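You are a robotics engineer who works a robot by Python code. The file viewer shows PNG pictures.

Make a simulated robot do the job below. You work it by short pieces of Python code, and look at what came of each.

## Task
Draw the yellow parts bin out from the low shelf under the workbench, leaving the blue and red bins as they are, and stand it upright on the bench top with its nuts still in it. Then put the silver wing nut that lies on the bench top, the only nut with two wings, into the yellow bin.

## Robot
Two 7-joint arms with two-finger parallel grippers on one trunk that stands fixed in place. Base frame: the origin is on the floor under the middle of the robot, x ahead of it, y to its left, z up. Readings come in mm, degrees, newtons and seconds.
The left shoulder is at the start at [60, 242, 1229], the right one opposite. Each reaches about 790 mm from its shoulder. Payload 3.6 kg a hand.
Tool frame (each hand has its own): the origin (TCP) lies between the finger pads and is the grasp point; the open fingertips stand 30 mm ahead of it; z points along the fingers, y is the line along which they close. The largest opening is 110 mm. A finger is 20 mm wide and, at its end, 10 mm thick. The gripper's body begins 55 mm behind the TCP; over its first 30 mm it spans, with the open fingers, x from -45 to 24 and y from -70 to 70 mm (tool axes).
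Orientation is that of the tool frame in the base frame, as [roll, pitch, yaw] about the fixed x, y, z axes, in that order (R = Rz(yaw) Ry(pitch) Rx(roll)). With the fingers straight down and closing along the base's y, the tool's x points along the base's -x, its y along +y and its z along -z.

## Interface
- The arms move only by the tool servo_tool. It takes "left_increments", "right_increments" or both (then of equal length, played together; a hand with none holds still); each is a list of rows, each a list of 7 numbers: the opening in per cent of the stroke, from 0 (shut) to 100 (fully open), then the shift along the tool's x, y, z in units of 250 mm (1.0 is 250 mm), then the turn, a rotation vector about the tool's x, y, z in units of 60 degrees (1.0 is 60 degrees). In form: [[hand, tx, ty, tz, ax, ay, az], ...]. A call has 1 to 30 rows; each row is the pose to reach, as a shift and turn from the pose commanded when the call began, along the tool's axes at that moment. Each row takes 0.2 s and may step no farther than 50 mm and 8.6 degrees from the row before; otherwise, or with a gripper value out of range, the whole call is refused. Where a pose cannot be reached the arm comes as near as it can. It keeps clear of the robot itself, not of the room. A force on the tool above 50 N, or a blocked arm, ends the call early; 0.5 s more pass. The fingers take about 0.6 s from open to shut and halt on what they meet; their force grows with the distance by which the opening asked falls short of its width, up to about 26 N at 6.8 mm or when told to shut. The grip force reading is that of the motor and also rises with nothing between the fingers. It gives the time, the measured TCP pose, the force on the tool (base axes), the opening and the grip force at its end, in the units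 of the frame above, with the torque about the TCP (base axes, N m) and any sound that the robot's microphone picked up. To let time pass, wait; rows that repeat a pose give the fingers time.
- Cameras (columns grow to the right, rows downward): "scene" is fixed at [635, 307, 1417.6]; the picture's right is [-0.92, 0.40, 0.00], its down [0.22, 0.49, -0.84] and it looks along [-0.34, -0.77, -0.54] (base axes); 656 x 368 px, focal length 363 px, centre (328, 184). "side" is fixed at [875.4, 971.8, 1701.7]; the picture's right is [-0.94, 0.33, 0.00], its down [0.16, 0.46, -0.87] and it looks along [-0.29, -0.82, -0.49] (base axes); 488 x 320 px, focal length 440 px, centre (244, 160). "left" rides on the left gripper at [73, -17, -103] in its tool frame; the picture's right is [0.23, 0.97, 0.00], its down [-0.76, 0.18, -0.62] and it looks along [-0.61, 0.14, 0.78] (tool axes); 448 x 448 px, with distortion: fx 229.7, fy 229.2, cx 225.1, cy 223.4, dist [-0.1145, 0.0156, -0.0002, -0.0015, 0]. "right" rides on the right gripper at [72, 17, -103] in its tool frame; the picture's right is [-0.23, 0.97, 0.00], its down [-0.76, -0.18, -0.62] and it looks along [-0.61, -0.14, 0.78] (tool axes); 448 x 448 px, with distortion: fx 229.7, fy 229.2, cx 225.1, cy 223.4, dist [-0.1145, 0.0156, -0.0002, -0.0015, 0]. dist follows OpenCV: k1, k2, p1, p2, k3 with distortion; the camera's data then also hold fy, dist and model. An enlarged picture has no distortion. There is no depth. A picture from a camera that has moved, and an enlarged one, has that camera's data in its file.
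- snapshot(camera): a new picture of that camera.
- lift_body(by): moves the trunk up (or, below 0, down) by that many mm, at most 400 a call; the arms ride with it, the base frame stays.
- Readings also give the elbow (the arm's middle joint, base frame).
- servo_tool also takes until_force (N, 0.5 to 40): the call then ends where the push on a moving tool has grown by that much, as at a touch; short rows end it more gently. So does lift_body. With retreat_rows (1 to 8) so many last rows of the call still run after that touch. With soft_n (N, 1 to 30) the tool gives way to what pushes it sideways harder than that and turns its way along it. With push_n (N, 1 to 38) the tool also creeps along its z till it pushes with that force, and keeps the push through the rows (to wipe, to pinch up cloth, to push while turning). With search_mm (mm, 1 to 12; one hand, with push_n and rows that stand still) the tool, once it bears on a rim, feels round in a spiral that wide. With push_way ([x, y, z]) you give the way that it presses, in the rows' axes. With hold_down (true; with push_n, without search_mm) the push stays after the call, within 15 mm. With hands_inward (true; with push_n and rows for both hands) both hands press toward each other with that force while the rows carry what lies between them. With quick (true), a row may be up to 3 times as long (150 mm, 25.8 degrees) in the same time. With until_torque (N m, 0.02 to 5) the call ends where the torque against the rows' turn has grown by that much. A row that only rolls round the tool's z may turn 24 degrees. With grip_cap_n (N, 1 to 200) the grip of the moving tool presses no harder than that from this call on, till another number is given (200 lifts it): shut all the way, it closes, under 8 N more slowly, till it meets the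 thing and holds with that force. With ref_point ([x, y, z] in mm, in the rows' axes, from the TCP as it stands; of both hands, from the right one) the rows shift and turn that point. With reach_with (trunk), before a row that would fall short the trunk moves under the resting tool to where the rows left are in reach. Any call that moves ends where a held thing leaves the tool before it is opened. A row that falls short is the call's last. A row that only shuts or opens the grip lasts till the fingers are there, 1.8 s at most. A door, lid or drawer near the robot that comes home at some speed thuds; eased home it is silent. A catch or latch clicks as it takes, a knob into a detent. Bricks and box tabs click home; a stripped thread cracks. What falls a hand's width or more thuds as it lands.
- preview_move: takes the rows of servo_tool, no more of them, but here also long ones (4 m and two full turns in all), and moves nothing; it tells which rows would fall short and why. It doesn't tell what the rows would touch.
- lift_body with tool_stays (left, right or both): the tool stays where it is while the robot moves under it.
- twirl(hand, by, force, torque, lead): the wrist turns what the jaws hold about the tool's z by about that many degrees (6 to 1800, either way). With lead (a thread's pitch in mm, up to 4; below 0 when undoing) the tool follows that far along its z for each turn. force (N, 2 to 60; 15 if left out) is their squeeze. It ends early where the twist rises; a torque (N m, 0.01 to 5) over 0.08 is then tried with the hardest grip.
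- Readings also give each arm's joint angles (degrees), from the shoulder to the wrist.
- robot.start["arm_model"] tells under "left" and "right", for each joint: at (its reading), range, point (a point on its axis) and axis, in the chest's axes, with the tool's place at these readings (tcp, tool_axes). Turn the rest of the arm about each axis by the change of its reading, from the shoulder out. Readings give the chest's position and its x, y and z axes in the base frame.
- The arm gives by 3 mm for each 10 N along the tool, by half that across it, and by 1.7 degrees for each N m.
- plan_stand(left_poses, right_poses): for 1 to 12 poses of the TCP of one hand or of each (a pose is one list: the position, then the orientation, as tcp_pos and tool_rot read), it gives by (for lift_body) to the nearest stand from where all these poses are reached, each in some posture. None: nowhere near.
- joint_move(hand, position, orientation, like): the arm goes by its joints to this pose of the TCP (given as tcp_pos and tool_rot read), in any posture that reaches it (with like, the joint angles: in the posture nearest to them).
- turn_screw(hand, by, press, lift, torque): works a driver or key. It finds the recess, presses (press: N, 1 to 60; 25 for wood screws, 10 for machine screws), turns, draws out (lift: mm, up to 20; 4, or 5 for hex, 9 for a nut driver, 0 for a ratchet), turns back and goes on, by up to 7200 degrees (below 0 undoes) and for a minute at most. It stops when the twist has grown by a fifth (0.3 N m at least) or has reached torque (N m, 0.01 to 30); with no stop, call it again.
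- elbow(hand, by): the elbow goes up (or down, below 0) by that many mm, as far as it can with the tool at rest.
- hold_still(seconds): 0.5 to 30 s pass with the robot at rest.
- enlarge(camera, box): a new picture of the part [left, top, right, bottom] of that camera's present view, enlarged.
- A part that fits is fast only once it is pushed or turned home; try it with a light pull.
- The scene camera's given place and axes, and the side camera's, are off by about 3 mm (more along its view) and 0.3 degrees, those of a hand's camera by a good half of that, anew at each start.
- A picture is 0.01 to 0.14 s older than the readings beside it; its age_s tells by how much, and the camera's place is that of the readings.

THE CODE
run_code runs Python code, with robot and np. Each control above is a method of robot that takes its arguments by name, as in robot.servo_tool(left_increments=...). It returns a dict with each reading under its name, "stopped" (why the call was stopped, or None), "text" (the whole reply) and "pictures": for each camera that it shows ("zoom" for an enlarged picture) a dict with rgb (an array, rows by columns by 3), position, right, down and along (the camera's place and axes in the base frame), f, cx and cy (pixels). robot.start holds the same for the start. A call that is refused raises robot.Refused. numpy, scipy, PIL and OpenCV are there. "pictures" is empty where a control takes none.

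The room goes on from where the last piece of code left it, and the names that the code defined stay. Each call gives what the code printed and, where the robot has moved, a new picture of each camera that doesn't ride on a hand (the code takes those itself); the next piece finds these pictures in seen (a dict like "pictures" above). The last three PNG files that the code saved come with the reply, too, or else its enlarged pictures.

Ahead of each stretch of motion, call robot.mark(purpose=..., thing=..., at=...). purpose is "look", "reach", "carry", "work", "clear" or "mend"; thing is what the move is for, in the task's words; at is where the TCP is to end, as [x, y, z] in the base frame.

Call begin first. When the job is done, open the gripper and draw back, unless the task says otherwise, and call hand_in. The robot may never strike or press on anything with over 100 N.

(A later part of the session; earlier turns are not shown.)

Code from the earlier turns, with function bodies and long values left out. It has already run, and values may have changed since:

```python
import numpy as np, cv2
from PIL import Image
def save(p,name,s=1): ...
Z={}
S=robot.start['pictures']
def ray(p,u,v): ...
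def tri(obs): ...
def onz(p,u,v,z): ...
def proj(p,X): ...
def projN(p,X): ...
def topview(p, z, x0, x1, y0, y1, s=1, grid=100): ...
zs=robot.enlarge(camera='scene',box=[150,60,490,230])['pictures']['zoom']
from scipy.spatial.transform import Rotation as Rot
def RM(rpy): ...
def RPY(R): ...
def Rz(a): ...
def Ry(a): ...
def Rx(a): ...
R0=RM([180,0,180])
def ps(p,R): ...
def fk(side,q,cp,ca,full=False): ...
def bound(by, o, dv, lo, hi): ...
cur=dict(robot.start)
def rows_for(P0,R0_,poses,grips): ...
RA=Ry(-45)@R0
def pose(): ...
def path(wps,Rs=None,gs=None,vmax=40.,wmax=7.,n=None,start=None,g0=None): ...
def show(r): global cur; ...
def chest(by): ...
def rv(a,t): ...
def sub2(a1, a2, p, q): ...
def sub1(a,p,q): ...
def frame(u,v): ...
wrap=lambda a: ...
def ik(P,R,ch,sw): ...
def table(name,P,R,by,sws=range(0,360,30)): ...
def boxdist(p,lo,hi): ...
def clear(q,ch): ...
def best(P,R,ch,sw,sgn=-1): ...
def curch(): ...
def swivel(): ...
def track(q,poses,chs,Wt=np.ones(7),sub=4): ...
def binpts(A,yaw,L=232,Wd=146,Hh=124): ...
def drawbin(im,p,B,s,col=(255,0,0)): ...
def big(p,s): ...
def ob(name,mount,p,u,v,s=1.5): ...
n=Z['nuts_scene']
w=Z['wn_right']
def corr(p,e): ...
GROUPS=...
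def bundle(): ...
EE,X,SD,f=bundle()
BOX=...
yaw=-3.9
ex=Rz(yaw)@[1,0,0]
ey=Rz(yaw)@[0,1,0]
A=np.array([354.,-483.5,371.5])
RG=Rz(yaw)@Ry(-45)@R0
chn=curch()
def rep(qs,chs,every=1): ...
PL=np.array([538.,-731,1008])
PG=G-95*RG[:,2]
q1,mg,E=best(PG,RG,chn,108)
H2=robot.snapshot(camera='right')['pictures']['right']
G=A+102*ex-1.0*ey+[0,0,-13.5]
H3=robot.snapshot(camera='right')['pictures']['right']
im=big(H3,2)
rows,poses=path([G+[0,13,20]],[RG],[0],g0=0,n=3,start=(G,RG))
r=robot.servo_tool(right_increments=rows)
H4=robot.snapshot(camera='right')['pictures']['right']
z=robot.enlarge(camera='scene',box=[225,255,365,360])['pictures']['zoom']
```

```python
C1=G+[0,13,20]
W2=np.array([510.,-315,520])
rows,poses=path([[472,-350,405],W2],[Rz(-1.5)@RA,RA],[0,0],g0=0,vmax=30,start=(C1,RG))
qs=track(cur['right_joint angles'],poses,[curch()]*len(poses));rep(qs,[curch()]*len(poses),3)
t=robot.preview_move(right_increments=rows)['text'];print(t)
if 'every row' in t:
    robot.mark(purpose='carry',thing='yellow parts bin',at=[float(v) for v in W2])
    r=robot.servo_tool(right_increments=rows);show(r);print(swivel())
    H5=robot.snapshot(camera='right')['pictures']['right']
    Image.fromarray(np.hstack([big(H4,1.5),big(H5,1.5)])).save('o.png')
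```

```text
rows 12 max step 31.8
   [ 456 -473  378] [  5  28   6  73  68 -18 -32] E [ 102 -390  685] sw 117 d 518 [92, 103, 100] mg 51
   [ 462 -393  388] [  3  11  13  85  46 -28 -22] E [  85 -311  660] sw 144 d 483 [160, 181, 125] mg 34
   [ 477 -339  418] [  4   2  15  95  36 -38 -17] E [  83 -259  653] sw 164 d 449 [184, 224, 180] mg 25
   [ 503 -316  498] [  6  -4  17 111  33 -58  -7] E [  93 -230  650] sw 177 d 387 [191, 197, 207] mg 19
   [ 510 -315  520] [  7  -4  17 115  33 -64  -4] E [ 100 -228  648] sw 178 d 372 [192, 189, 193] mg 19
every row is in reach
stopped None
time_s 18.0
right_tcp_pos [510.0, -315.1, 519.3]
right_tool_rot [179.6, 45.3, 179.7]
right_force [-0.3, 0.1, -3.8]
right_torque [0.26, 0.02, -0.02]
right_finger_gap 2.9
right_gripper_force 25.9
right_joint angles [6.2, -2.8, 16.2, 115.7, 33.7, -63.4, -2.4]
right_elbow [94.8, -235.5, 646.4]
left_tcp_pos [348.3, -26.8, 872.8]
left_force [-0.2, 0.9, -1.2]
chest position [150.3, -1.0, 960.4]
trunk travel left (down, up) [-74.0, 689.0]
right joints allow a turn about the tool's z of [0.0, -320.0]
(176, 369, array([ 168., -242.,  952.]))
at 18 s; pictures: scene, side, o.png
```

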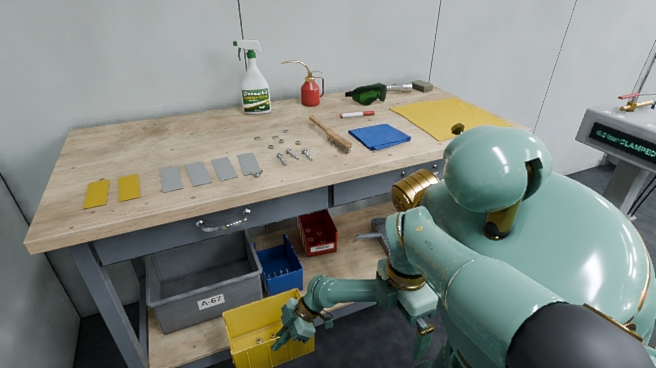

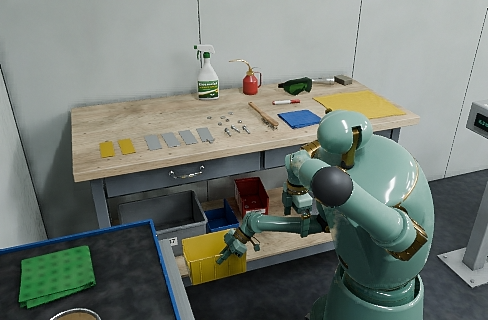

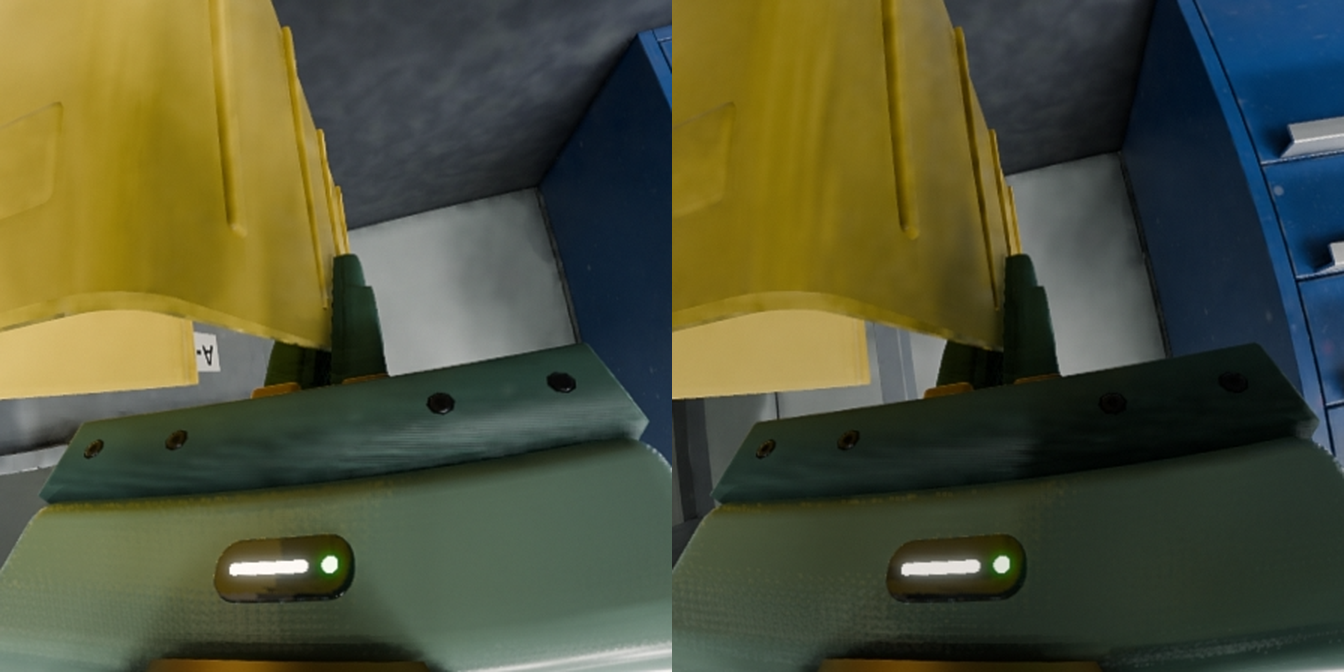

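```python
pr=corr(S['right'],EE['right']);ps_=corr(Z['bench0'],EE['scene'])
Image.fromarray(np.vstack([topview(corr(zs,EE['scene']),900,250,750,-950,-450,2,50)[:,:],])).save('t.png')
print('edge',onz(corr(Z['wn_right'],EE['right']),385,100,899),onz(corr(Z['wn_right'],EE['right']),440,240,899))
robot.mark(purpose='carry',thing='yellow parts bin',at=[510,-315,620])
r=robot.lift_body(by=100);show(r);print(swivel())
C2=np.array(cur['right_tcp_pos'])
ch=curch()
rows,poses=path([[625,-305,820],[655,-310,1050],[635,-500,1085],PL+[0,0,38]],[RA]*4,[0]*4,g0=0,n=30,start=(C2,RA))
qs=track(cur['right_joint angles'],poses,[ch]*len(poses));rep(qs,[ch]*len(poses),2)
print(robot.preview_move(right_increments=rows)['text'])
```

```text
edge [ 434.7 -498.6  899. ] [ 501.1 -497.2  899. ]
stopped None
time_s 19.8
right_tcp_pos [511.7, -313.4, 619.2]
right_tool_rot [179.9, 45.4, -179.8]
right_force [0.3, -0.2, -3.3]
right_torque [0.32, 0.05, -0.03]
right_finger_gap 2.9
right_gripper_force 25.8
right_joint angles [4.5, 10.1, 5.5, 107.8, 29.4, -60.0, 13.1]
right_elbow [86.6, -295.3, 749.7]
left_tcp_pos [348.5, -26.5, 971.2]
left_force [0.6, -0.1, 0.5]
chest position [103.5, 0.3, 1060.2]
trunk travel left (down, up) [-174.0, 589.0]
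(163, 401, array([ 122., -241., 1055.]))
rows 30 max step 51.4
   [ 513 -313  621] [  5  10   6 108  29 -61  14] E [  90 -297  748] sw 164 d 401 [153, 156, 140] mg 33
   [ 525 -312  636] [  7  10   6 109  30 -65  15] E [ 102 -296  747] sw 165 d 398 [153, 150, 133] mg 33
   [ 554 -310  674] [ 14   9   6 110  32 -74  18] E [ 137 -293  746] sw 168 d 392 [155, 138, 126] mg 32
   [ 593 -307  736] [ 25   8   6 111  37 -89  23] E [ 194 -289  754] sw 172 d 389 [158, 133, 116] mg 31
   [ 622 -305  808] [  36    7    7  111   42 -105   29] E [ 254 -281  773] sw 176 d 388 [161, 139, 115] mg 30
   [ 638 -305  893] [  50    4    9  111   49 -124   36] E [ 317 -265  810] sw 182 d 388 [171, 155, 115] mg 27
   [ 650 -307  987] [  66   -2   14  107   55 -145   43] E [ 379 -239  876] sw 192 d 404 [193, 185, 130] mg 19
   [ 655 -310 1048] [  78   -5   17  102   56 -156   47] E [ 409 -221  930] sw 199 d 424 [212, 213, 164] mg 8
   [ 651 -356 1070] [  83   -2   23   98   59 -160   44] E [ 420 -240  957] sw 204 d 437 [198, 199, 155] mg 4
   [ 641 -454 1083] [  88   10   30   89   64 -159   37] E [ 420 -309  983] sw 207 d 469 [140, 146, 153] mg 5
   [ 627 -536 1084] [  90   23   30   79   66 -151   27] E [ 400 -375  997] sw 204 d 501 [91, 99, 154] mg 13
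   [ 602 -610 1078] [  91   34   31   68   66 -143   16] E [ 371 -426 1010] sw 203 d 529 [68, 76, 147] mg 21
   [ 571 -674 1064] [  92   43   31   57   65 -135    5] E [ 339 -466 1024] sw 201 d 554 [66, 74, 134] mg 29
   [ 548 -714 1052] [  93   50   30   48   64 -129   -4] E [ 314 -488 1036] sw 200 d 571 [71, 79, 117] mg 35
   [ 539 -729 1047] [  94   52   29   44   63 -126   -8] E [ 304 -496 1042] sw 200 d 578 [73, 81, 108] mg 38
   [ 538 -731 1046] [  95   52   29   44   63 -125   -8] E [ 303 -497 1043] sw 200 d 579 [73, 81, 106] mg 39
every row is in reach
at 20 s; pictures: scene, side, t.png
```

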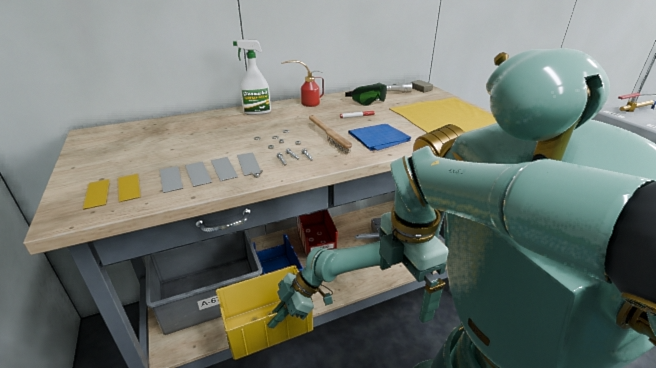

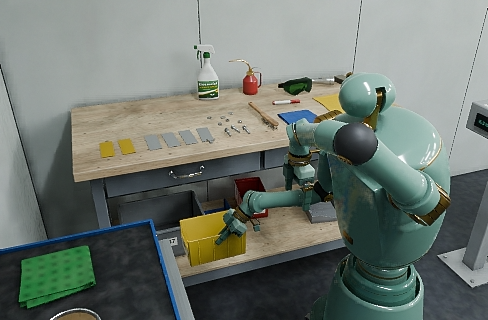

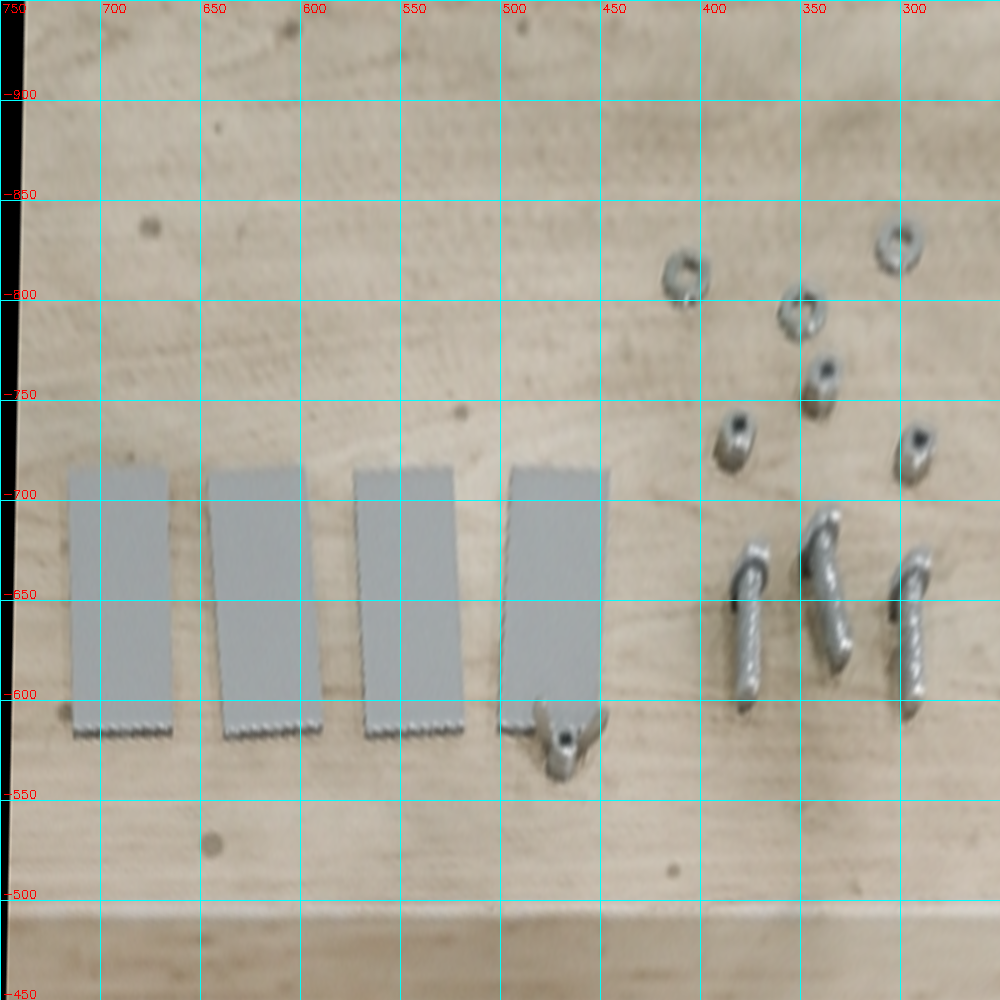

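```python
from scipy.ndimage import gaussian_filter1d
def path2(wps,Rs,gs,g0,start=None,vmax=38.,wmax=6.5,n=None,round_mm=25.):
    P0,Rc=start if start is not None else pose()
    W=np.array([P0]+[np.asarray(w,float) for w in wps]);RR=[Rc]+list(Rs);Gs=[g0]+list(gs)
    L=np.r_[0,np.cumsum(np.maximum(np.linalg.norm(np.diff(W,axis=0),axis=1),1e-3))]
    x=np.linspace(0,L[-1],int(L[-1])+2);D=np.stack([np.interp(x,L,W[:,k]) for k in range(3)],1)
    rvs=Rot.from_matrix(np.array([Rc.T@R for R in RR])).as_rotvec();V=np.stack([np.interp(x,L,rvs[:,k]) for k in range(3)],1)
    def sm(D):
        k=len(D)-1;ext=np.vstack([2*D[0]-D[k:0:-1],D,2*D[-1]-D[-2::-1]]);o=gaussian_filter1d(ext,round_mm,axis=0)[k:2*k+1]
        o[0]=D[0];o[-1]=D[-1];return o
    D=sm(D);V=sm(V);Gx=np.interp(x,L,Gs)
    s=np.r_[0,np.cumsum(np.maximum(np.linalg.norm(np.diff(D,axis=0),axis=1)/vmax,np.degrees(np.linalg.norm(np.diff(V,axis=0),axis=1))/wmax))]
    if n is None: n=min(30,int(np.ceil(s[-1]*1.25+0.7)))
    tt=np.linspace(0,1,400);a=0.2
    v=np.where(tt<a,0.5-0.5*np.cos(np.pi*tt/a),np.where(tt>1-a,0.5-0.5*np.cos(np.pi*(1-tt)/a),1.))+0.08
    u=np.cumsum(v);u=(u-u[0])/(u[-1]-u[0]);ss=np.interp(np.arange(1,n+1)/n,tt,u)*s[-1]
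    I=lambda M:np.stack([np.interp(ss,s,M[:,k]) for k in range(3)],1)
    poses=[(p,Rc@Rot.from_rotvec(w_).as_matrix()) for p,w_ in zip(I(D),I(V))]
    rows=rows_for(P0,Rc,poses,np.interp(ss,s,Gx))
    PP=np.array([P0]+[p for p,_ in poses]);print('rows',n,'max step',np.linalg.norm(np.diff(PP,axis=0),axis=1).max().round(1))
    return rows,poses
PL=np.array([539.,-732,1008.5])
P_,R_=pose()
# commanded orientation = measured one, less the sag under the bin's moment
Rcmd=Rx(-0.5)@R_;print(RPY(Rcmd))
rows,poses=path2([[620,-303,800],[668,-303,1065],[640,-540,1072],PL+[0,0,25]],[RA]*4,[0]*4,0,start=(P_+[0,0,0.7],Rcmd),round_mm=35)
qs=track(cur['right_joint angles'],poses,[ch]*len(poses));rep(qs,[ch]*len(poses),2)
def binclear(P):
    pts=np.array([[P[0]+dx,P[1]+dy,P[2]+dz] for dx in np.linspace(-102,129,8) for dy in np.linspace(-145,3,16) for dz in np.linspace(-112,14,14)])
    return [round(boxdist(pts,np.array(lo),np.array(hi)).min()) for lo,hi in (BOX['top'],([445,-585,900],[495,-555,922]))]
print([binclear(p) for p,_ in poses])
t=robot.preview_move(right_increments=rows)['text'];print(t)
```

```text
[-179.38794946   45.39604251 -179.29301552]
rows 30 max step 37.4
   [ 514 -313  623] [  5  10   5 108  29 -61  13] E [  89 -297  748] sw 164 d 400 [152, 156, 139] mg 33
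   [ 526 -312  644] [  8  10   6 110  30 -66  15] E [ 103 -296  747] sw 165 d 393 [153, 147, 131] mg 33
   [ 555 -309  693] [ 15   9   6 113  34 -79  20] E [ 143 -294  747] sw 168 d 382 [155, 134, 126] mg 31
   [ 593 -306  756] [ 26   8   6 113  38 -94  25] E [ 203 -288  756] sw 172 d 380 [158, 134, 115] mg 31
   [ 623 -303  825] [  38    6    7  112   43 -109   31] E [ 264 -278  778] sw 177 d 383 [163, 143, 117] mg 29
   [ 638 -303  898] [  50    3    9  111   49 -126   37] E [ 319 -264  812] sw 182 d 387 [172, 157, 118] mg 26
   [ 651 -303  972] [  64   -1   12  107   54 -141   42] E [ 370 -244  863] sw 189 d 402 [188, 180, 128] mg 22
   [ 663 -311 1044] [  77   -3   16  100   56 -152   46] E [ 408 -232  928] sw 196 d 431 [201, 204, 160] mg 12
   [ 659 -379 1067] [  83    3   23   95   60 -156   42] E [ 418 -267  956] sw 201 d 450 [171, 175, 144] mg 8
   [ 650 -453 1069] [  85   12   27   88   64 -153   35] E [ 413 -319  969] sw 202 d 471 [125, 131, 139] mg 11
   [ 638 -527 1070] [  87   23   28   79   65 -146   26] E [ 397 -374  983] sw 200 d 500 [84, 92, 140] mg 18
   [ 611 -595 1061] [  87   31   31   72   67 -142   17] E [ 374 -417  992] sw 201 d 520 [58, 66, 130] mg 22
   [ 577 -660 1048] [  87   40   34   63   67 -137    7] E [ 344 -456 1002] sw 200 d 542 [48, 56, 118] mg 27
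   [ 551 -709 1038] [  89   48   33   52   65 -129   -3] E [ 317 -484 1020] sw 199 d 565 [60, 68, 107] mg 35
   [ 541 -729 1034] [  91   52   31   46   63 -125   -8] E [ 304 -496 1031] sw 199 d 576 [64, 72, 98] mg 39
   [ 539 -732 1033] [  92   52   31   45   63 -124   -9] E [ 302 -497 1033] sw 199 d 577 [65, 73, 96] mg 40
[[227, 280], [220, 274], [207, 261], [186, 242], [159, 218], [129, 192], [100, 166], [71, 144], [48, 126], [42, 115], [42, 114], [42, 117], [42, 120], [41, 122], [45, 119], [50, 99], [53, 77], [54, 67], [55, 64], [56, 61], [56, 55], [53, 44], [47, 31], [40, 45], [34, 73], [28, 100], [24, 121], [21, 134], [20, 141], [20, 144]]
every row is in reach
at 20 s; pictures: scene, side
```

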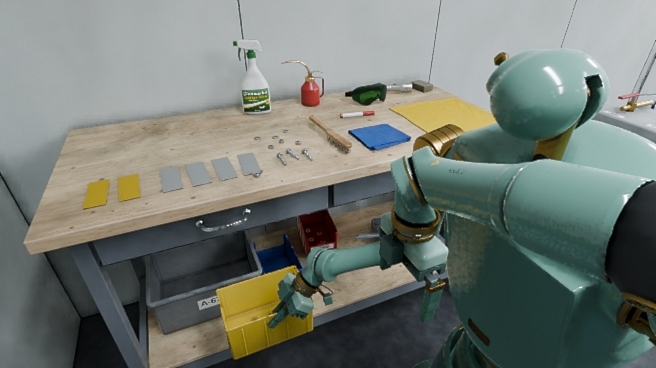

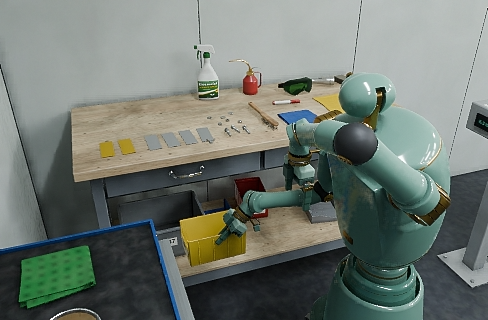

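```python
rows,poses=path2([[620,-303,800],[668,-303,1068],[640,-540,1078],[600,-655,1066],PL+[0,0,26]],[RA]*5,[0]*5,0,start=(P_+[0,0,0.7],Rcmd),round_mm=35)
qs=track(cur['right_joint angles'],poses,[ch]*len(poses));print(min(clear(q,ch)[3]['upper'] for q in qs))
t=robot.preview_move(right_increments=rows)['text'];print(t)
if 'every row' in t:
    robot.mark(purpose='carry',thing='yellow parts bin',at=[float(v) for v in PL+[0,0,26]])
    r=robot.servo_tool(right_increments=rows);show(r);print(swivel())
    H6=robot.snapshot(camera='right')['pictures']['right']
    Image.fromarray(np.hstack([big(H5,1.5),big(H6,1.5)])).save('o.png')
    z=robot.enlarge(camera='scene',box=[150,70,330,190])['pictures']['zoom'];Z['hover']=z;save(z,'z.png',2)
```

```text
rows 30 max step 37.7
64
every row is in reach
stopped None
time_s 26.8
right_tcp_pos [537.2, -737.4, 1032.2]
right_tool_rot [179.1, 44.7, 179.2]
right_force [-0.6, -0.2, -3.9]
right_torque [0.27, 0.03, 0.01]
right_finger_gap 2.9
right_gripper_force 26.3
right_joint angles [93.0, 53.6, 28.5, 41.8, 63.4, -122.5, -10.1]
right_elbow [296.5, -500.2, 1043.6]
left_tcp_pos [348.3, -28.0, 973.3]
left_force [-0.2, 0.1, -0.5]
chest position [103.0, -0.1, 1060.0]
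trunk travel left (down, up) [-174.0, 589.0]
right joints allow a turn about the tool's z of [200.0, -160.0]
(198, 581, array([ 122., -242., 1055.]))
at 27 s; pictures: scene, side, o.png, z.png
```

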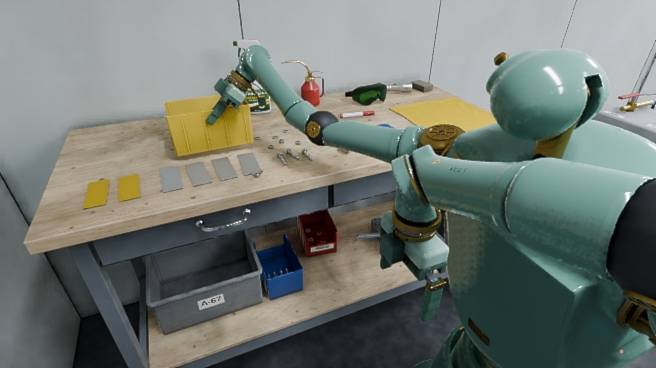

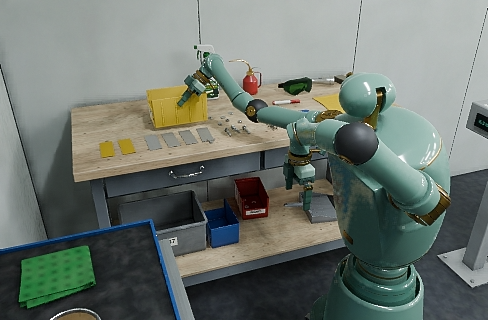

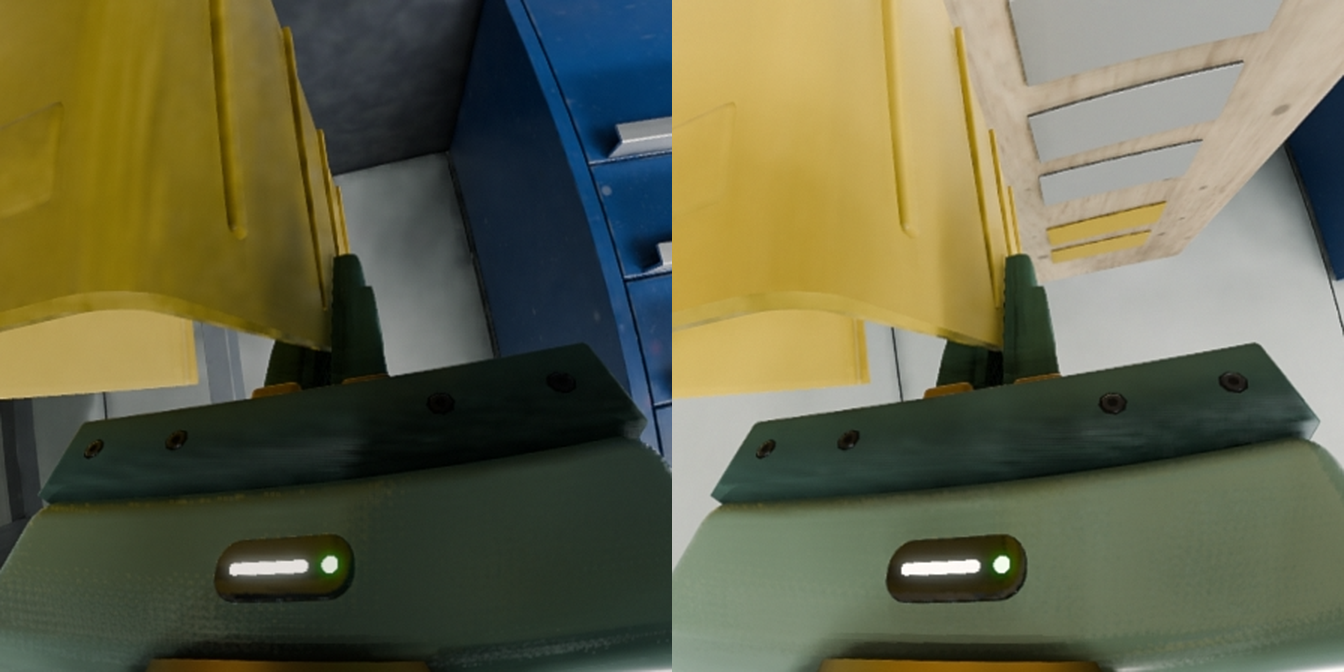

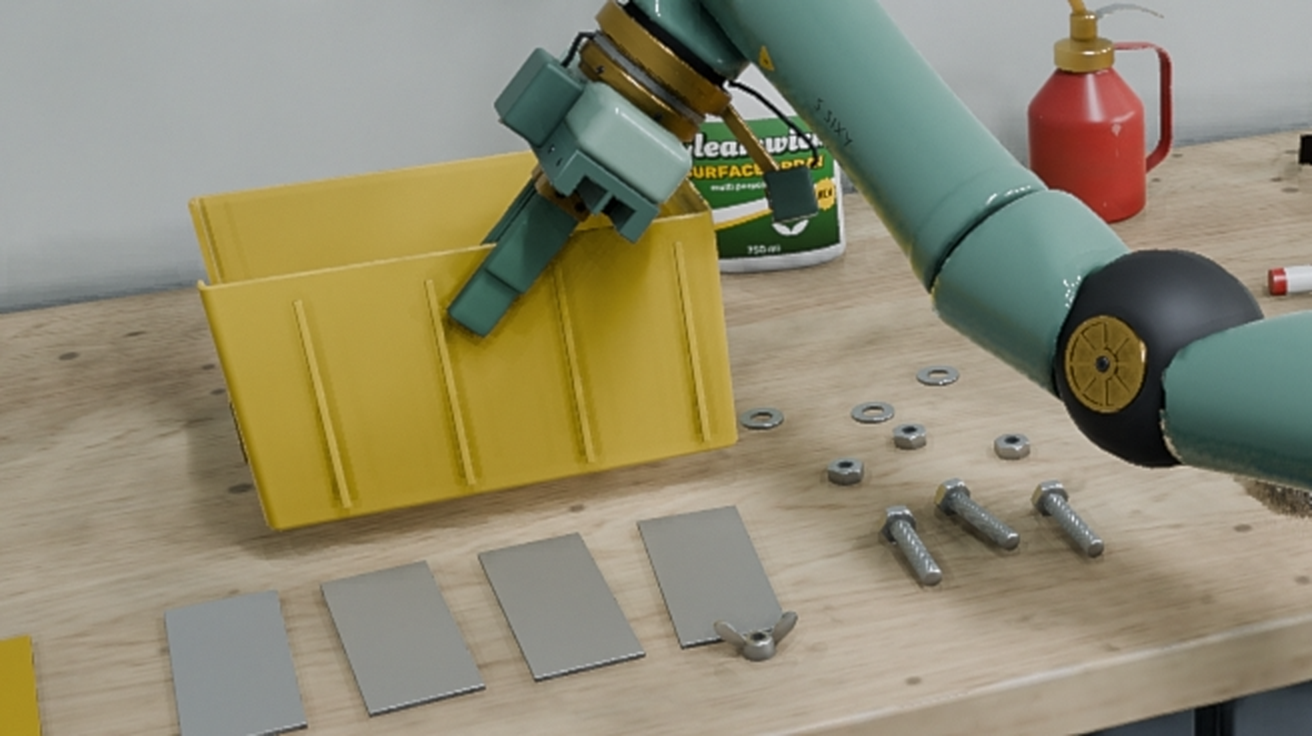

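```python
P_,R_=pose()
Rland=Rz(3.3)@RM([-179.0,45.4,177.1])
print('turn',np.degrees(Rot.from_matrix(Rland@R_.T).as_rotvec()).round(2))
dR=Rot.from_rotvec(np.radians([-1.1,0.1,0.3]))
dz=np.cumsum([3,5,5,4,2.5,1.5,1.2,1,1,1,1,1,1,1,1,1]);poses=[]
for d_ in dz:
    f_=min(d_/17,1);poses.append((P_+[2.5*f_,4*f_,-d_],Rot.from_rotvec(dR.as_rotvec()*f_).as_matrix()@R_))
rows=rows_for(P_,R_,poses,[0]*len(poses))
robot.mark(purpose='carry',thing='yellow parts bin',at=[540,-733,1008])
r=robot.servo_tool(right_increments=rows,until_force=3.5);show(r)
H7=robot.snapshot(camera='right')['pictures']['right'];save(H7,'h.png',1.5)
z=robot.enlarge(camera='scene',box=[150,70,330,190])['pictures']['zoom'];Z['down']=z;save(z,'z.png',2)
```

```text
turn [-1.34 -0.7  -0.14]
stopped stopped in row 9 (right hand): the force on the tool changed by as much as was asked; the commanded pose now lies on the row's line, as far along as the tool got
time_s 29.1
right_tcp_pos [539.2, -733.2, 1012.4]
right_tool_rot [-178.4, 45.3, -178.6]
right_force [0.1, -0.8, -2.5]
right_torque [-0.04, -0.25, -0.02]
right_finger_gap 2.9
right_gripper_force 25.5
right_joint angles [85.3, 51.9, 32.9, 47.8, 65.1, -122.3, -10.7]
right_elbow [299.1, -497.3, 1010.4]
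left_tcp_pos [348.1, -27.8, 973.3]
left_force [0.3, -1.2, -0.3]
chest position [103.4, -0.0, 1060.7]
trunk travel left (down, up) [-174.0, 589.0]
right joints allow a turn about the tool's z of [220.0, -160.0]
stopped in row 9 (right hand) the force on the tool changed by as much as was asked; the commanded pose now lies on the row's line, as far along as the tool got
at 29 s; pictures: scene, side, h.png, z.png
```

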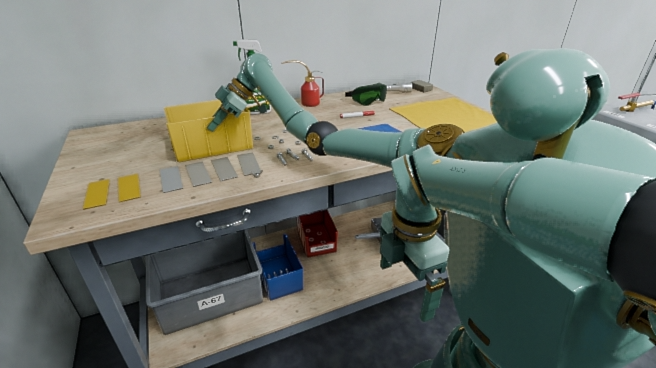

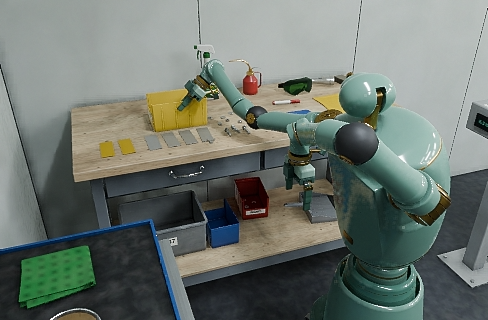

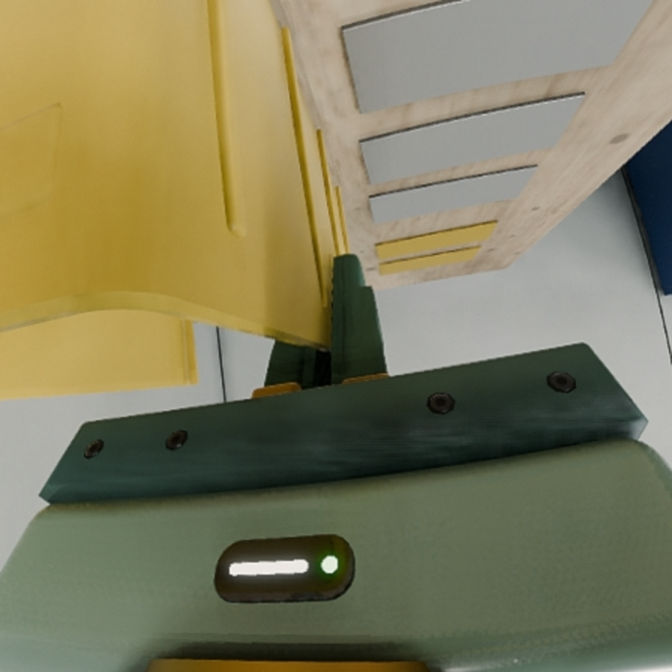

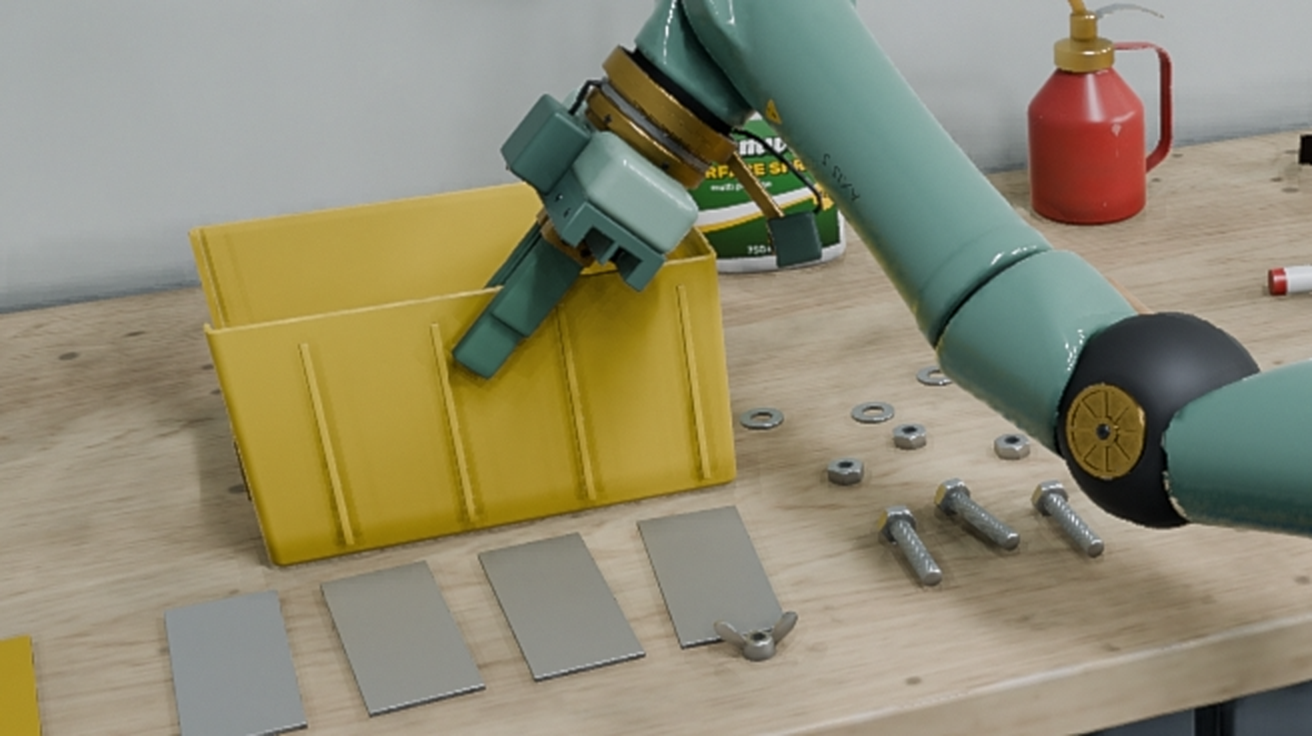

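```python
P_,R_=pose()
dR=Rot.from_rotvec(np.radians([0.0,-0.3,0.0])).as_matrix()
poses=[(P_+[0,0,-1.3],dR@R_),(P_+[0,0,-2.6],dR@R_),(P_+[0,0,-2.6],dR@R_)]
robot.mark(purpose='carry',thing='yellow parts bin',at=[539,-733,1010])
r=robot.servo_tool(right_increments=rows_for(P_,R_,poses,[0,0,0]));show(r)
if r['right_force'][2]>-1.5:
    P_,R_=pose()
    OUT=P_-88*R_[:,2]+[0,0,6]
    rows,poses=path2([OUT],[R_],[34],34,vmax=26)
    rows=[[34.,0,0,0,0,0,0]]+rows
    robot.mark(purpose='clear',thing='yellow parts bin',at=[float(v) for v in OUT])
    r=robot.servo_tool(right_increments=rows);show(r);print(swivel())
H8=robot.snapshot(camera='right')['pictures']['right'];save(H8,'h.png',2)
z=robot.enlarge(camera='scene',box=[150,70,330,190])['pictures']['zoom'];Z['placed']=z;save(z,'z.png',2)
```

```text
stopped None
time_s 29.8
right_tcp_pos [538.8, -734.3, 1011.3]
right_tool_rot [-178.1, 45.4, -178.5]
right_force [1.4, 1.2, 3.2]
right_torque [0.05, 0.4, -0.02]
right_finger_gap 2.9
right_gripper_force 25.9
right_joint angles [84.9, 51.9, 33.0, 48.0, 65.1, -121.9, -11.0]
right_elbow [296.4, -498.9, 1013.0]
left_tcp_pos [347.5, -26.3, 972.4]
left_force [0.9, -0.3, -0.1]
chest position [103.1, 0.4, 1060.9]
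trunk travel left (down, up) [-174.0, 589.0]
right joints allow a turn about the tool's z of [220.0, -160.0]
rows 6 max step 18.9
stopped None
time_s 32.8
right_tcp_pos [475.8, -731.5, 1077.4]
right_tool_rot [-179.0, 45.0, -179.0]
right_force [0.0, -1.2, -0.2]
right_torque [-0.01, 0.01, -0.01]
right_finger_gap 38.0
right_gripper_force 0.1
right_joint angles [93.8, 53.4, 35.9, 55.2, 75.3, -148.6, 5.6]
right_elbow [293.1, -504.5, 1039.3]
left_tcp_pos [347.7, -26.6, 972.2]
left_force [0.4, 0.1, 0.2]
chest position [103.3, 0.2, 1060.7]
trunk travel left (down, up) [-174.0, 589.0]
right joints allow a turn about the tool's z of [220.0, -180.0]
(207, 559, array([ 122., -241., 1055.]))
at 33 s; pictures: scene, side, h.png, z.png
```

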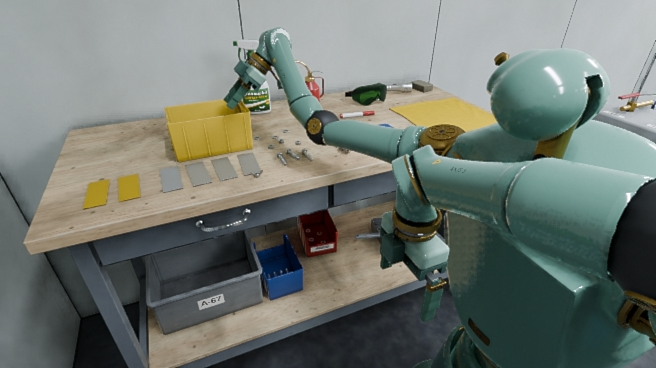

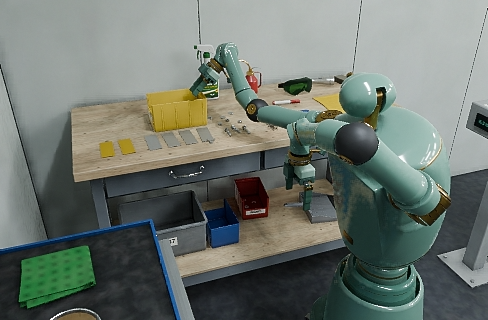

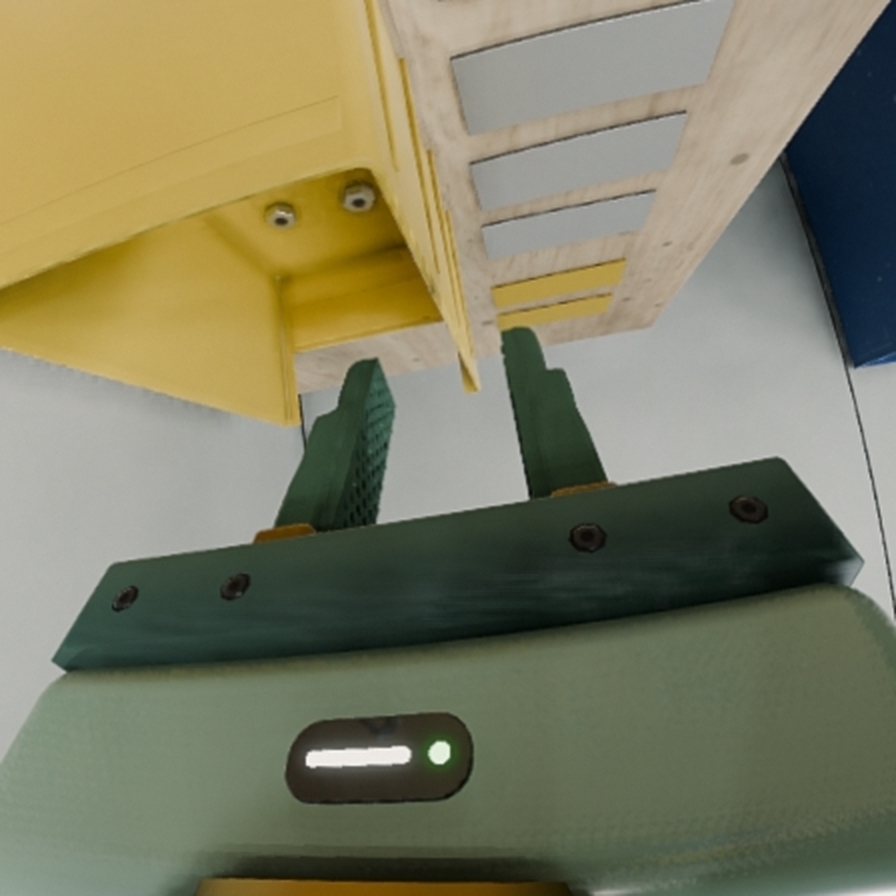

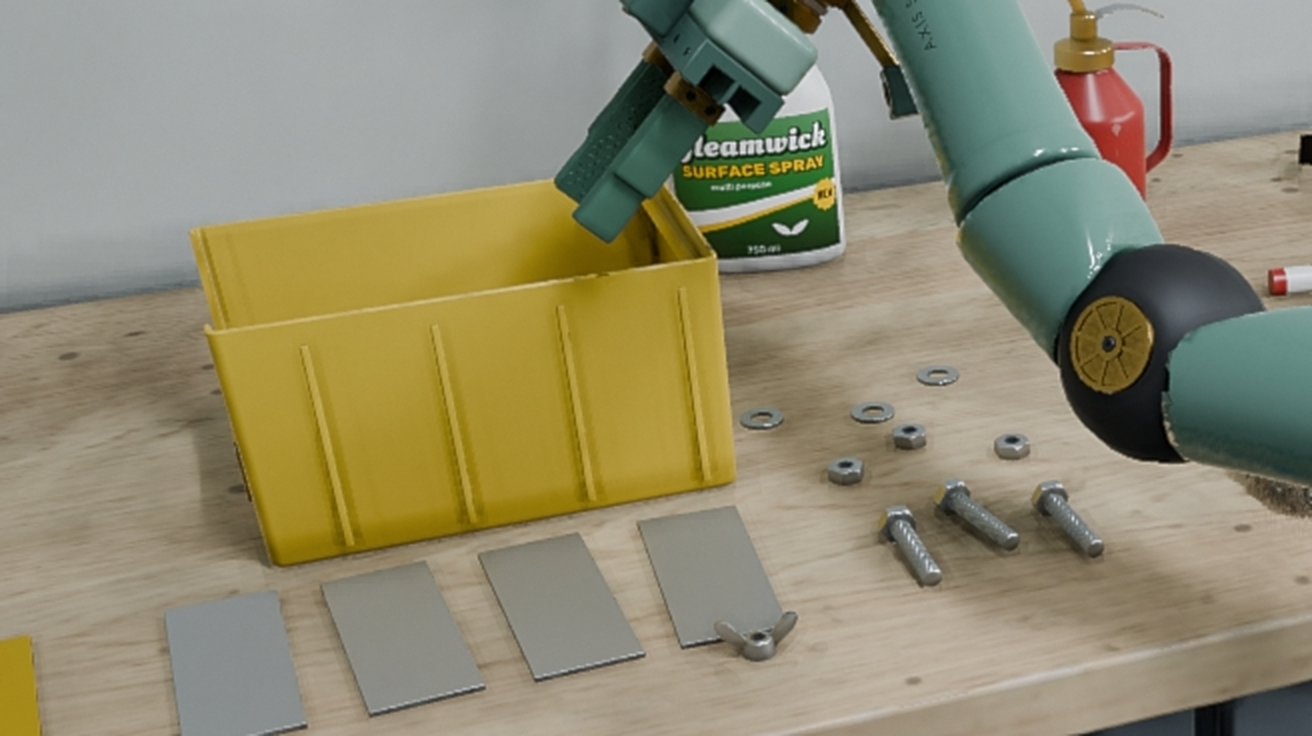

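```python
ob('p6','right',H8,451/2,59/2,0.6)
ob('p3','right',H8,708/2,82/2,0.6)
ob('p7','right',H8,469/2,135/2,0.6);ob('p7','scene',Z['placed'],479/2,553/2,1)
ob('p6','scene',Z['placed'],579/2,534/2,1);ob('p3','scene',Z['placed'],536/2,680/2,1)
ob('p8','right',H8,686/2,113/2,0.6);ob('p8','scene',Z['placed'],484/2,686/2,1)
ob('p9','right',H8,470/2,164/2,0.6);ob('p9','scene',Z['placed'],427/2,562/2,1)
GROUPS[-1]+=['p7','p8','p9']
ob('wt1','scene',n,238,273,1.5);ob('wt1','right',w,226,201,1.5)
ob('wt2','scene',n,184,281,1.5);ob('wt2','right',w,245,270,1.5)
EE,X,SD,f=bundle();print('rms',np.sqrt(np.mean(f.fun**2)))
for k in EE: print(k,EE[k].round(2))
for k in ('wing','wt1','wt2','p0','p1','p3','p6','A','Ab'): print(k,X[k].round(1),SD[k].round(1))
dv=X['wt2']-X['wt1'];wyaw=np.degrees(np.arctan2(dv[1],dv[0]));print('wing yaw',wyaw,np.linalg.norm(dv))
zz=robot.enlarge(camera='scene',box=[240,160,276,186])['pictures']['zoom'];save(zz,'z.png',1.5)
ch=curch();qn=np.array(cur['right_joint angles'])
N=X['wing'].copy()
for pit in (0,12):
    RN=Rz(wyaw)@Ry(-pit)@R0
    PN=np.array([N[0],N[1],903.5])-RN[:,2]*30
    table(f'nut pitch {pit}',PN-RN[:,2]*50,RN,ch,range(240,340,20))
RD=Rz(-56)@Ry(-25)@R0
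table('drop',np.array([495,-792,963])-30*RD[:,2],RD,ch,range(180,360,20))
```

```text
rms 0.3788597506216385
scene [ 0.52 -1.23 -3.03  0.43 -0.04  0.07]
side [ 0.07 -0.46  0.04  0.11  0.03 -0.  ]
left [-0.09  0.08  0.93 -0.   -0.04  0.03]
right [ 0.51 -1.    0.42 -0.11  0.16 -0.08]
wing [ 469.4 -566.5  908.2] [1.  1.5 1.3]
wt1 [ 454.4 -564.6  915.1] [1.1 1.6 1.5]
wt2 [ 485.4 -568.9  916.1] [1.4 1.7 1.8]
p0 [ 451.9 -580.5  901.6] [1.1 1.5 1.2]
p1 [ 501.2 -582.9  901.6] [1.  1.5 1.2]
p3 [ 566.9 -580.   901.8] [1.  1.5 1.1]
p6 [ 523.6 -712.4  901.5] [1.1 1.4 1.2]
A [ 354.9 -482.9  371.7] [1.4 2.  1.7]
Ab [ 357.4 -485.1  250.5] [1.4 2.1 2.2]
wing yaw -7.846768316898754 31.346116296028132
nut pitch 0 (array([1.0330e+02, 2.0000e-01, 1.0607e+03]), array([[ 9.590e-01,  1.000e-04, -2.834e-01],
       [ 0.000e+00,  1.000e+00,  3.000e-04],
       [ 2.834e-01, -3.000e-04,  9.590e-01]]))
  sw 260 [ 111    4   73   82  -41 -136  -29] mg 27 E [ 429 -293 1088]
  sw 260 [111   4  73  82  36 136  49] mg 27 E [ 429 -293 1088]
  sw 280 [ 124    2   88   82  -69 -115  -40] mg 25 E [ 419 -283 1147]
  sw 280 [124   2  88  82  35 115  65] mg 25 E [ 419 -283 1147]
  sw 300 [136   3 103  82 -92 -97 -42] mg 26 E [ 394 -289 1203]
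  sw 300 [136   3 103  82  29  97  78] mg 26 E [ 394 -289 1203]
  sw 320 [ 148    8  117   82 -114  -84  -39] mg 22 E [ 359 -309 1248]
  sw 320 [148   8 117  82  17  84  93] mg 22 E [ 359 -309 1248]
nut pitch 12 (array([1.0330e+02, 2.0000e-01, 1.0607e+03]), array([[ 9.590e-01,  1.000e-04, -2.834e-01],
       [ 0.000e+00,  1.000e+00,  3.000e-04],
       [ 2.834e-01, -3.000e-04,  9.590e-01]]))
  sw 260 [ 110    3   73   96  -31 -136  -37] mg 26 E [ 431 -283 1081]
  sw 260 [110   3  73  96  46 136  41] mg 26 E [ 431 -283 1081]
  sw 280 [ 124    0   86   96  -59 -112  -52] mg 23 E [ 419 -270 1150]
  sw 280 [124   0  86  96  48 112  55] mg 23 E [ 419 -270 1150]
  sw 300 [138   1 100  96 -82 -91 -58] mg 24 E [ 390 -274 1214]
  sw 300 [138   1 100  96  44  91  68] mg 24 E [ 390 -274 1214]
  sw 320 [ 152    5  114   96 -104  -74  -57] mg 18 E [ 348 -295 1266]
  sw 320 [152   5 114  96  35  74  81] mg 18 E [ 348 -295 1266]
drop (array([1.0330e+02, 2.0000e-01, 1.0607e+03]), array([[ 9.590e-01,  1.000e-04, -2.834e-01],
       [ 0.000e+00,  1.000e+00,  3.000e-04],
       [ 2.834e-01, -3.000e-04,  9.590e-01]]))
  sw 180 [  90   55   13   41   41 -120   41] mg 39 E [ 297 -500 1034]
  sw 180 [ 90  55  13  41 139 120 139] mg 25 E [ 297 -500 1034]
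  sw 200 [  94   49   29   41   20 -118   33] mg 39 E [ 319 -484 1039]
  sw 200 [ 94  49  29  41 121 118 133] mg 39 E [ 319 -484 1039]
  sw 220 [ 100   43   44   41   -2 -113   23] mg 39 E [ 337 -469 1052]
  sw 220 [100  43  44  41 104 113 129] mg 39 E [ 337 -469 1052]
  sw 240 [ 107   39   58   41  -24 -105   15] mg 39 E [ 350 -456 1073]
  sw 240 [107  39  58  41  90 105 128] mg 39 E [ 350 -456 1073]
  sw 260 [115  36  72  41 -46 -96   8] mg 39 E [ 355 -447 1098]
  sw 260 [115  36  72  41  75  96 130] mg 39 E [ 355 -447 1098]
  sw 260 [ -65  144 -108   41  -46  -96    8] mg 1 E [ 355 -447 1098]
  sw 260 [ -65  144 -108   41   75   96  130] mg 1 E [ 355 -447 1098]
  sw 280 [123  35  86  41 -69 -87   3] mg 39 E [ 352 -443 1125]
  sw 280 [123  35  86  41  61  87 133] mg 39 E [ 352 -443 1125]
  sw 280 [-57 145 -94  41 -69 -87   3] mg 2 E [ 352 -443 1125]
  sw 280 [-57 145 -94  41  61  87 133] mg 2 E [ 352 -443 1125]
  sw 300 [131  35 100  41 -91 -78   2] mg 39 E [ 342 -444 1150]
  sw 300 [131  35 100  41  45  78 138] mg 34 E [ 342 -444 1150]
  sw 300 [-49 145 -80  41 -91 -78   2] mg 2 E [ 342 -444 1150]
  sw 300 [-49 145 -80  41  45  78 138] mg 2 E [ 342 -444 1150]
  sw 320 [ 139   37  115   41 -115  -70    4] mg 31 E [ 325 -451 1170]
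  sw 320 [139  37 115  41  27  70 145] mg 27 E [ 325 -451 1170]
  sw 320 [ -41  143  -65   41 -115  -70    4] mg 4 E [ 325 -451 1170]
  sw 320 [-41 143 -65  41  27  70 145] mg 4 E [ 325 -451 1170]
  sw 340 [ 146   41  129   41 -139  -65    9] mg 18 E [ 304 -462 1184]
  sw 340 [146  41 129  41   6  65 154] mg 18 E [ 304 -462 1184]
  sw 340 [ -34  139  -51   41 -139  -65    9] mg 8 E [ 304 -462 1184]
  sw 340 [-34 139 -51  41   6  65 154] mg 8 E [ 304 -462 1184]
at 33 s; pictures: z.png
```

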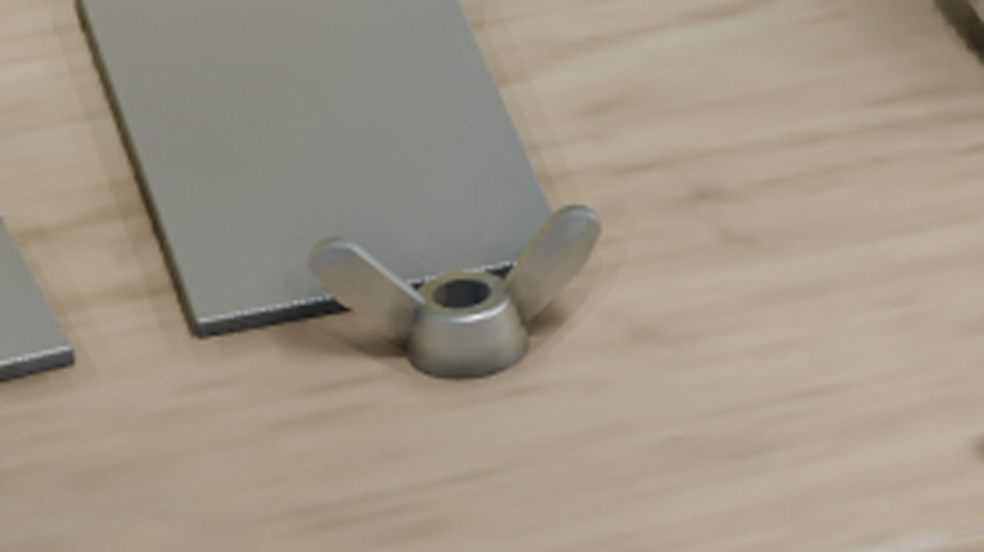

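```python
BOX['bin']=([434,-882,900],[672,-727,1026])
RN=Rz(-8)@Ry(-3)@R0
TIP=np.array([469.4,-566.5,903.0]);PN=TIP-30*RN[:,2];PPN=PN-52*RN[:,2]
def gp(gap): return np.array([[x,y,30] for x in(-10,10) for y in(-gap/2-10,gap/2+10)]+[[x,y,-10] for x in(-10,10) for y in(-gap/2-15,gap/2+15)]+[[x,y,z] for x in(-24,24) for y in(-70,0,70) for z in(-55,-100)]+[[-45,y,z] for y in(-20,20) for z in(-55,-100)]+[[x,y,z] for x,z in((83,-94),(102,-118)) for y in (0,35)],float)
GP=gp(38)
for sw in (280,295):
    q1,mg,E=best(PPN,RN,ch,sw);print(sw,q1.round())
    rep([qn+(q1-qn)*t for t in np.linspace(0,1,11)],[ch]*11)
```

```text
280 [ 124.    1.   87.   86.  -67. -113.  -43.]
   [ 477 -731 1078] [  94   53   36   55   75 -149    6] E [ 295 -502 1041] sw 207 d 559 [69, 77, 24] mg 15
   [ 486 -732 1082] [  97   48   41   58   61 -145    1] E [ 317 -487 1045] sw 215 d 553 [80, 88, 29] mg 19
   [ 492 -731 1082] [ 100   43   46   61   47 -142   -4] E [ 337 -469 1051] sw 224 d 546 [92, 100, 29] mg 22
   [ 496 -726 1077] [ 103   38   51   64   33 -138   -9] E [ 355 -451 1059] sw 232 d 539 [104, 112, 24] mg 26
   [ 497 -718 1068] [ 106   33   56   67   18 -135  -14] E [ 372 -430 1069] sw 240 d 531 [119, 127, 14] mg 29
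   [ 497 -705 1056] [ 109   27   62   71    4 -131  -19] E [ 386 -408 1080] sw 248 d 524 [138, 143, 0] mg 33
   [ 496 -686 1040] [ 112   22   67   74  -10 -128  -23] E [ 398 -384 1093] sw 255 d 516 [160, 141, 6] mg 36
   [ 492 -662 1023] [ 115   17   72   77  -24 -124  -28] E [ 408 -359 1106] sw 262 d 507 [185, 141, 31] mg 40
   [ 487 -633 1008] [ 118   12   77   80  -38 -121  -33] E [ 414 -333 1121] sw 269 d 498 [211, 146, 46] mg 35
   [ 478 -600  994] [ 121    7   82   83  -53 -117  -38] E [ 418 -306 1135] sw 275 d 489 [232, 155, 38] mg 30
   [ 465 -566  985] [ 124    1   87   86  -67 -113  -43] E [ 419 -278 1149] sw 280 d 479 [234, 170, 29] mg 24
295 [ 134.    2.   98.   86.  -84. -100.  -46.]
   [ 477 -731 1078] [  94   53   36   55   75 -149    6] E [ 295 -502 1041] sw 207 d 559 [69, 77, 24] mg 15
   [ 483 -736 1087] [  98   48   42   58   59 -144    0] E [ 316 -487 1048] sw 217 d 553 [82, 90, 34] mg 20
   [ 486 -739 1089] [ 102   43   48   61   43 -139   -5] E [ 336 -470 1057] sw 228 d 546 [98, 106, 36] mg 25
   [ 487 -739 1085] [ 106   38   55   64   27 -134  -10] E [ 354 -452 1069] sw 238 d 539 [114, 122, 31] mg 30
   [ 487 -733 1074] [ 110   33   61   67   11 -129  -15] E [ 369 -432 1084] sw 248 d 531 [133, 141, 19] mg 35
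   [ 487 -720 1058] [ 114   28   67   71   -5 -124  -20] E [ 382 -410 1100] sw 257 d 524 [155, 142, 1] mg 40
   [ 487 -699 1039] [ 118   23   73   74  -21 -119  -25] E [ 393 -387 1118] sw 266 d 516 [181, 136, 0] mg 45
   [ 486 -671 1020] [ 122   17   80   77  -36 -114  -30] E [ 400 -362 1136] sw 274 d 507 [208, 133, 22] mg 40
   [ 482 -638 1003] [ 126   12   86   80  -52 -109  -36] E [ 403 -336 1156] sw 282 d 498 [228, 137, 38] mg 35
   [ 475 -602  991] [ 130    7   92   83  -68 -105  -41] E [ 404 -309 1175] sw 289 d 489 [234, 149, 34] mg 30
   [ 465 -566  985] [ 134    2   98   86  -84 -100  -46] E [ 401 -281 1193] sw 295 d 479 [234, 170, 29] mg 25
at 33 s; pictures: none, as the robot has not moved
```

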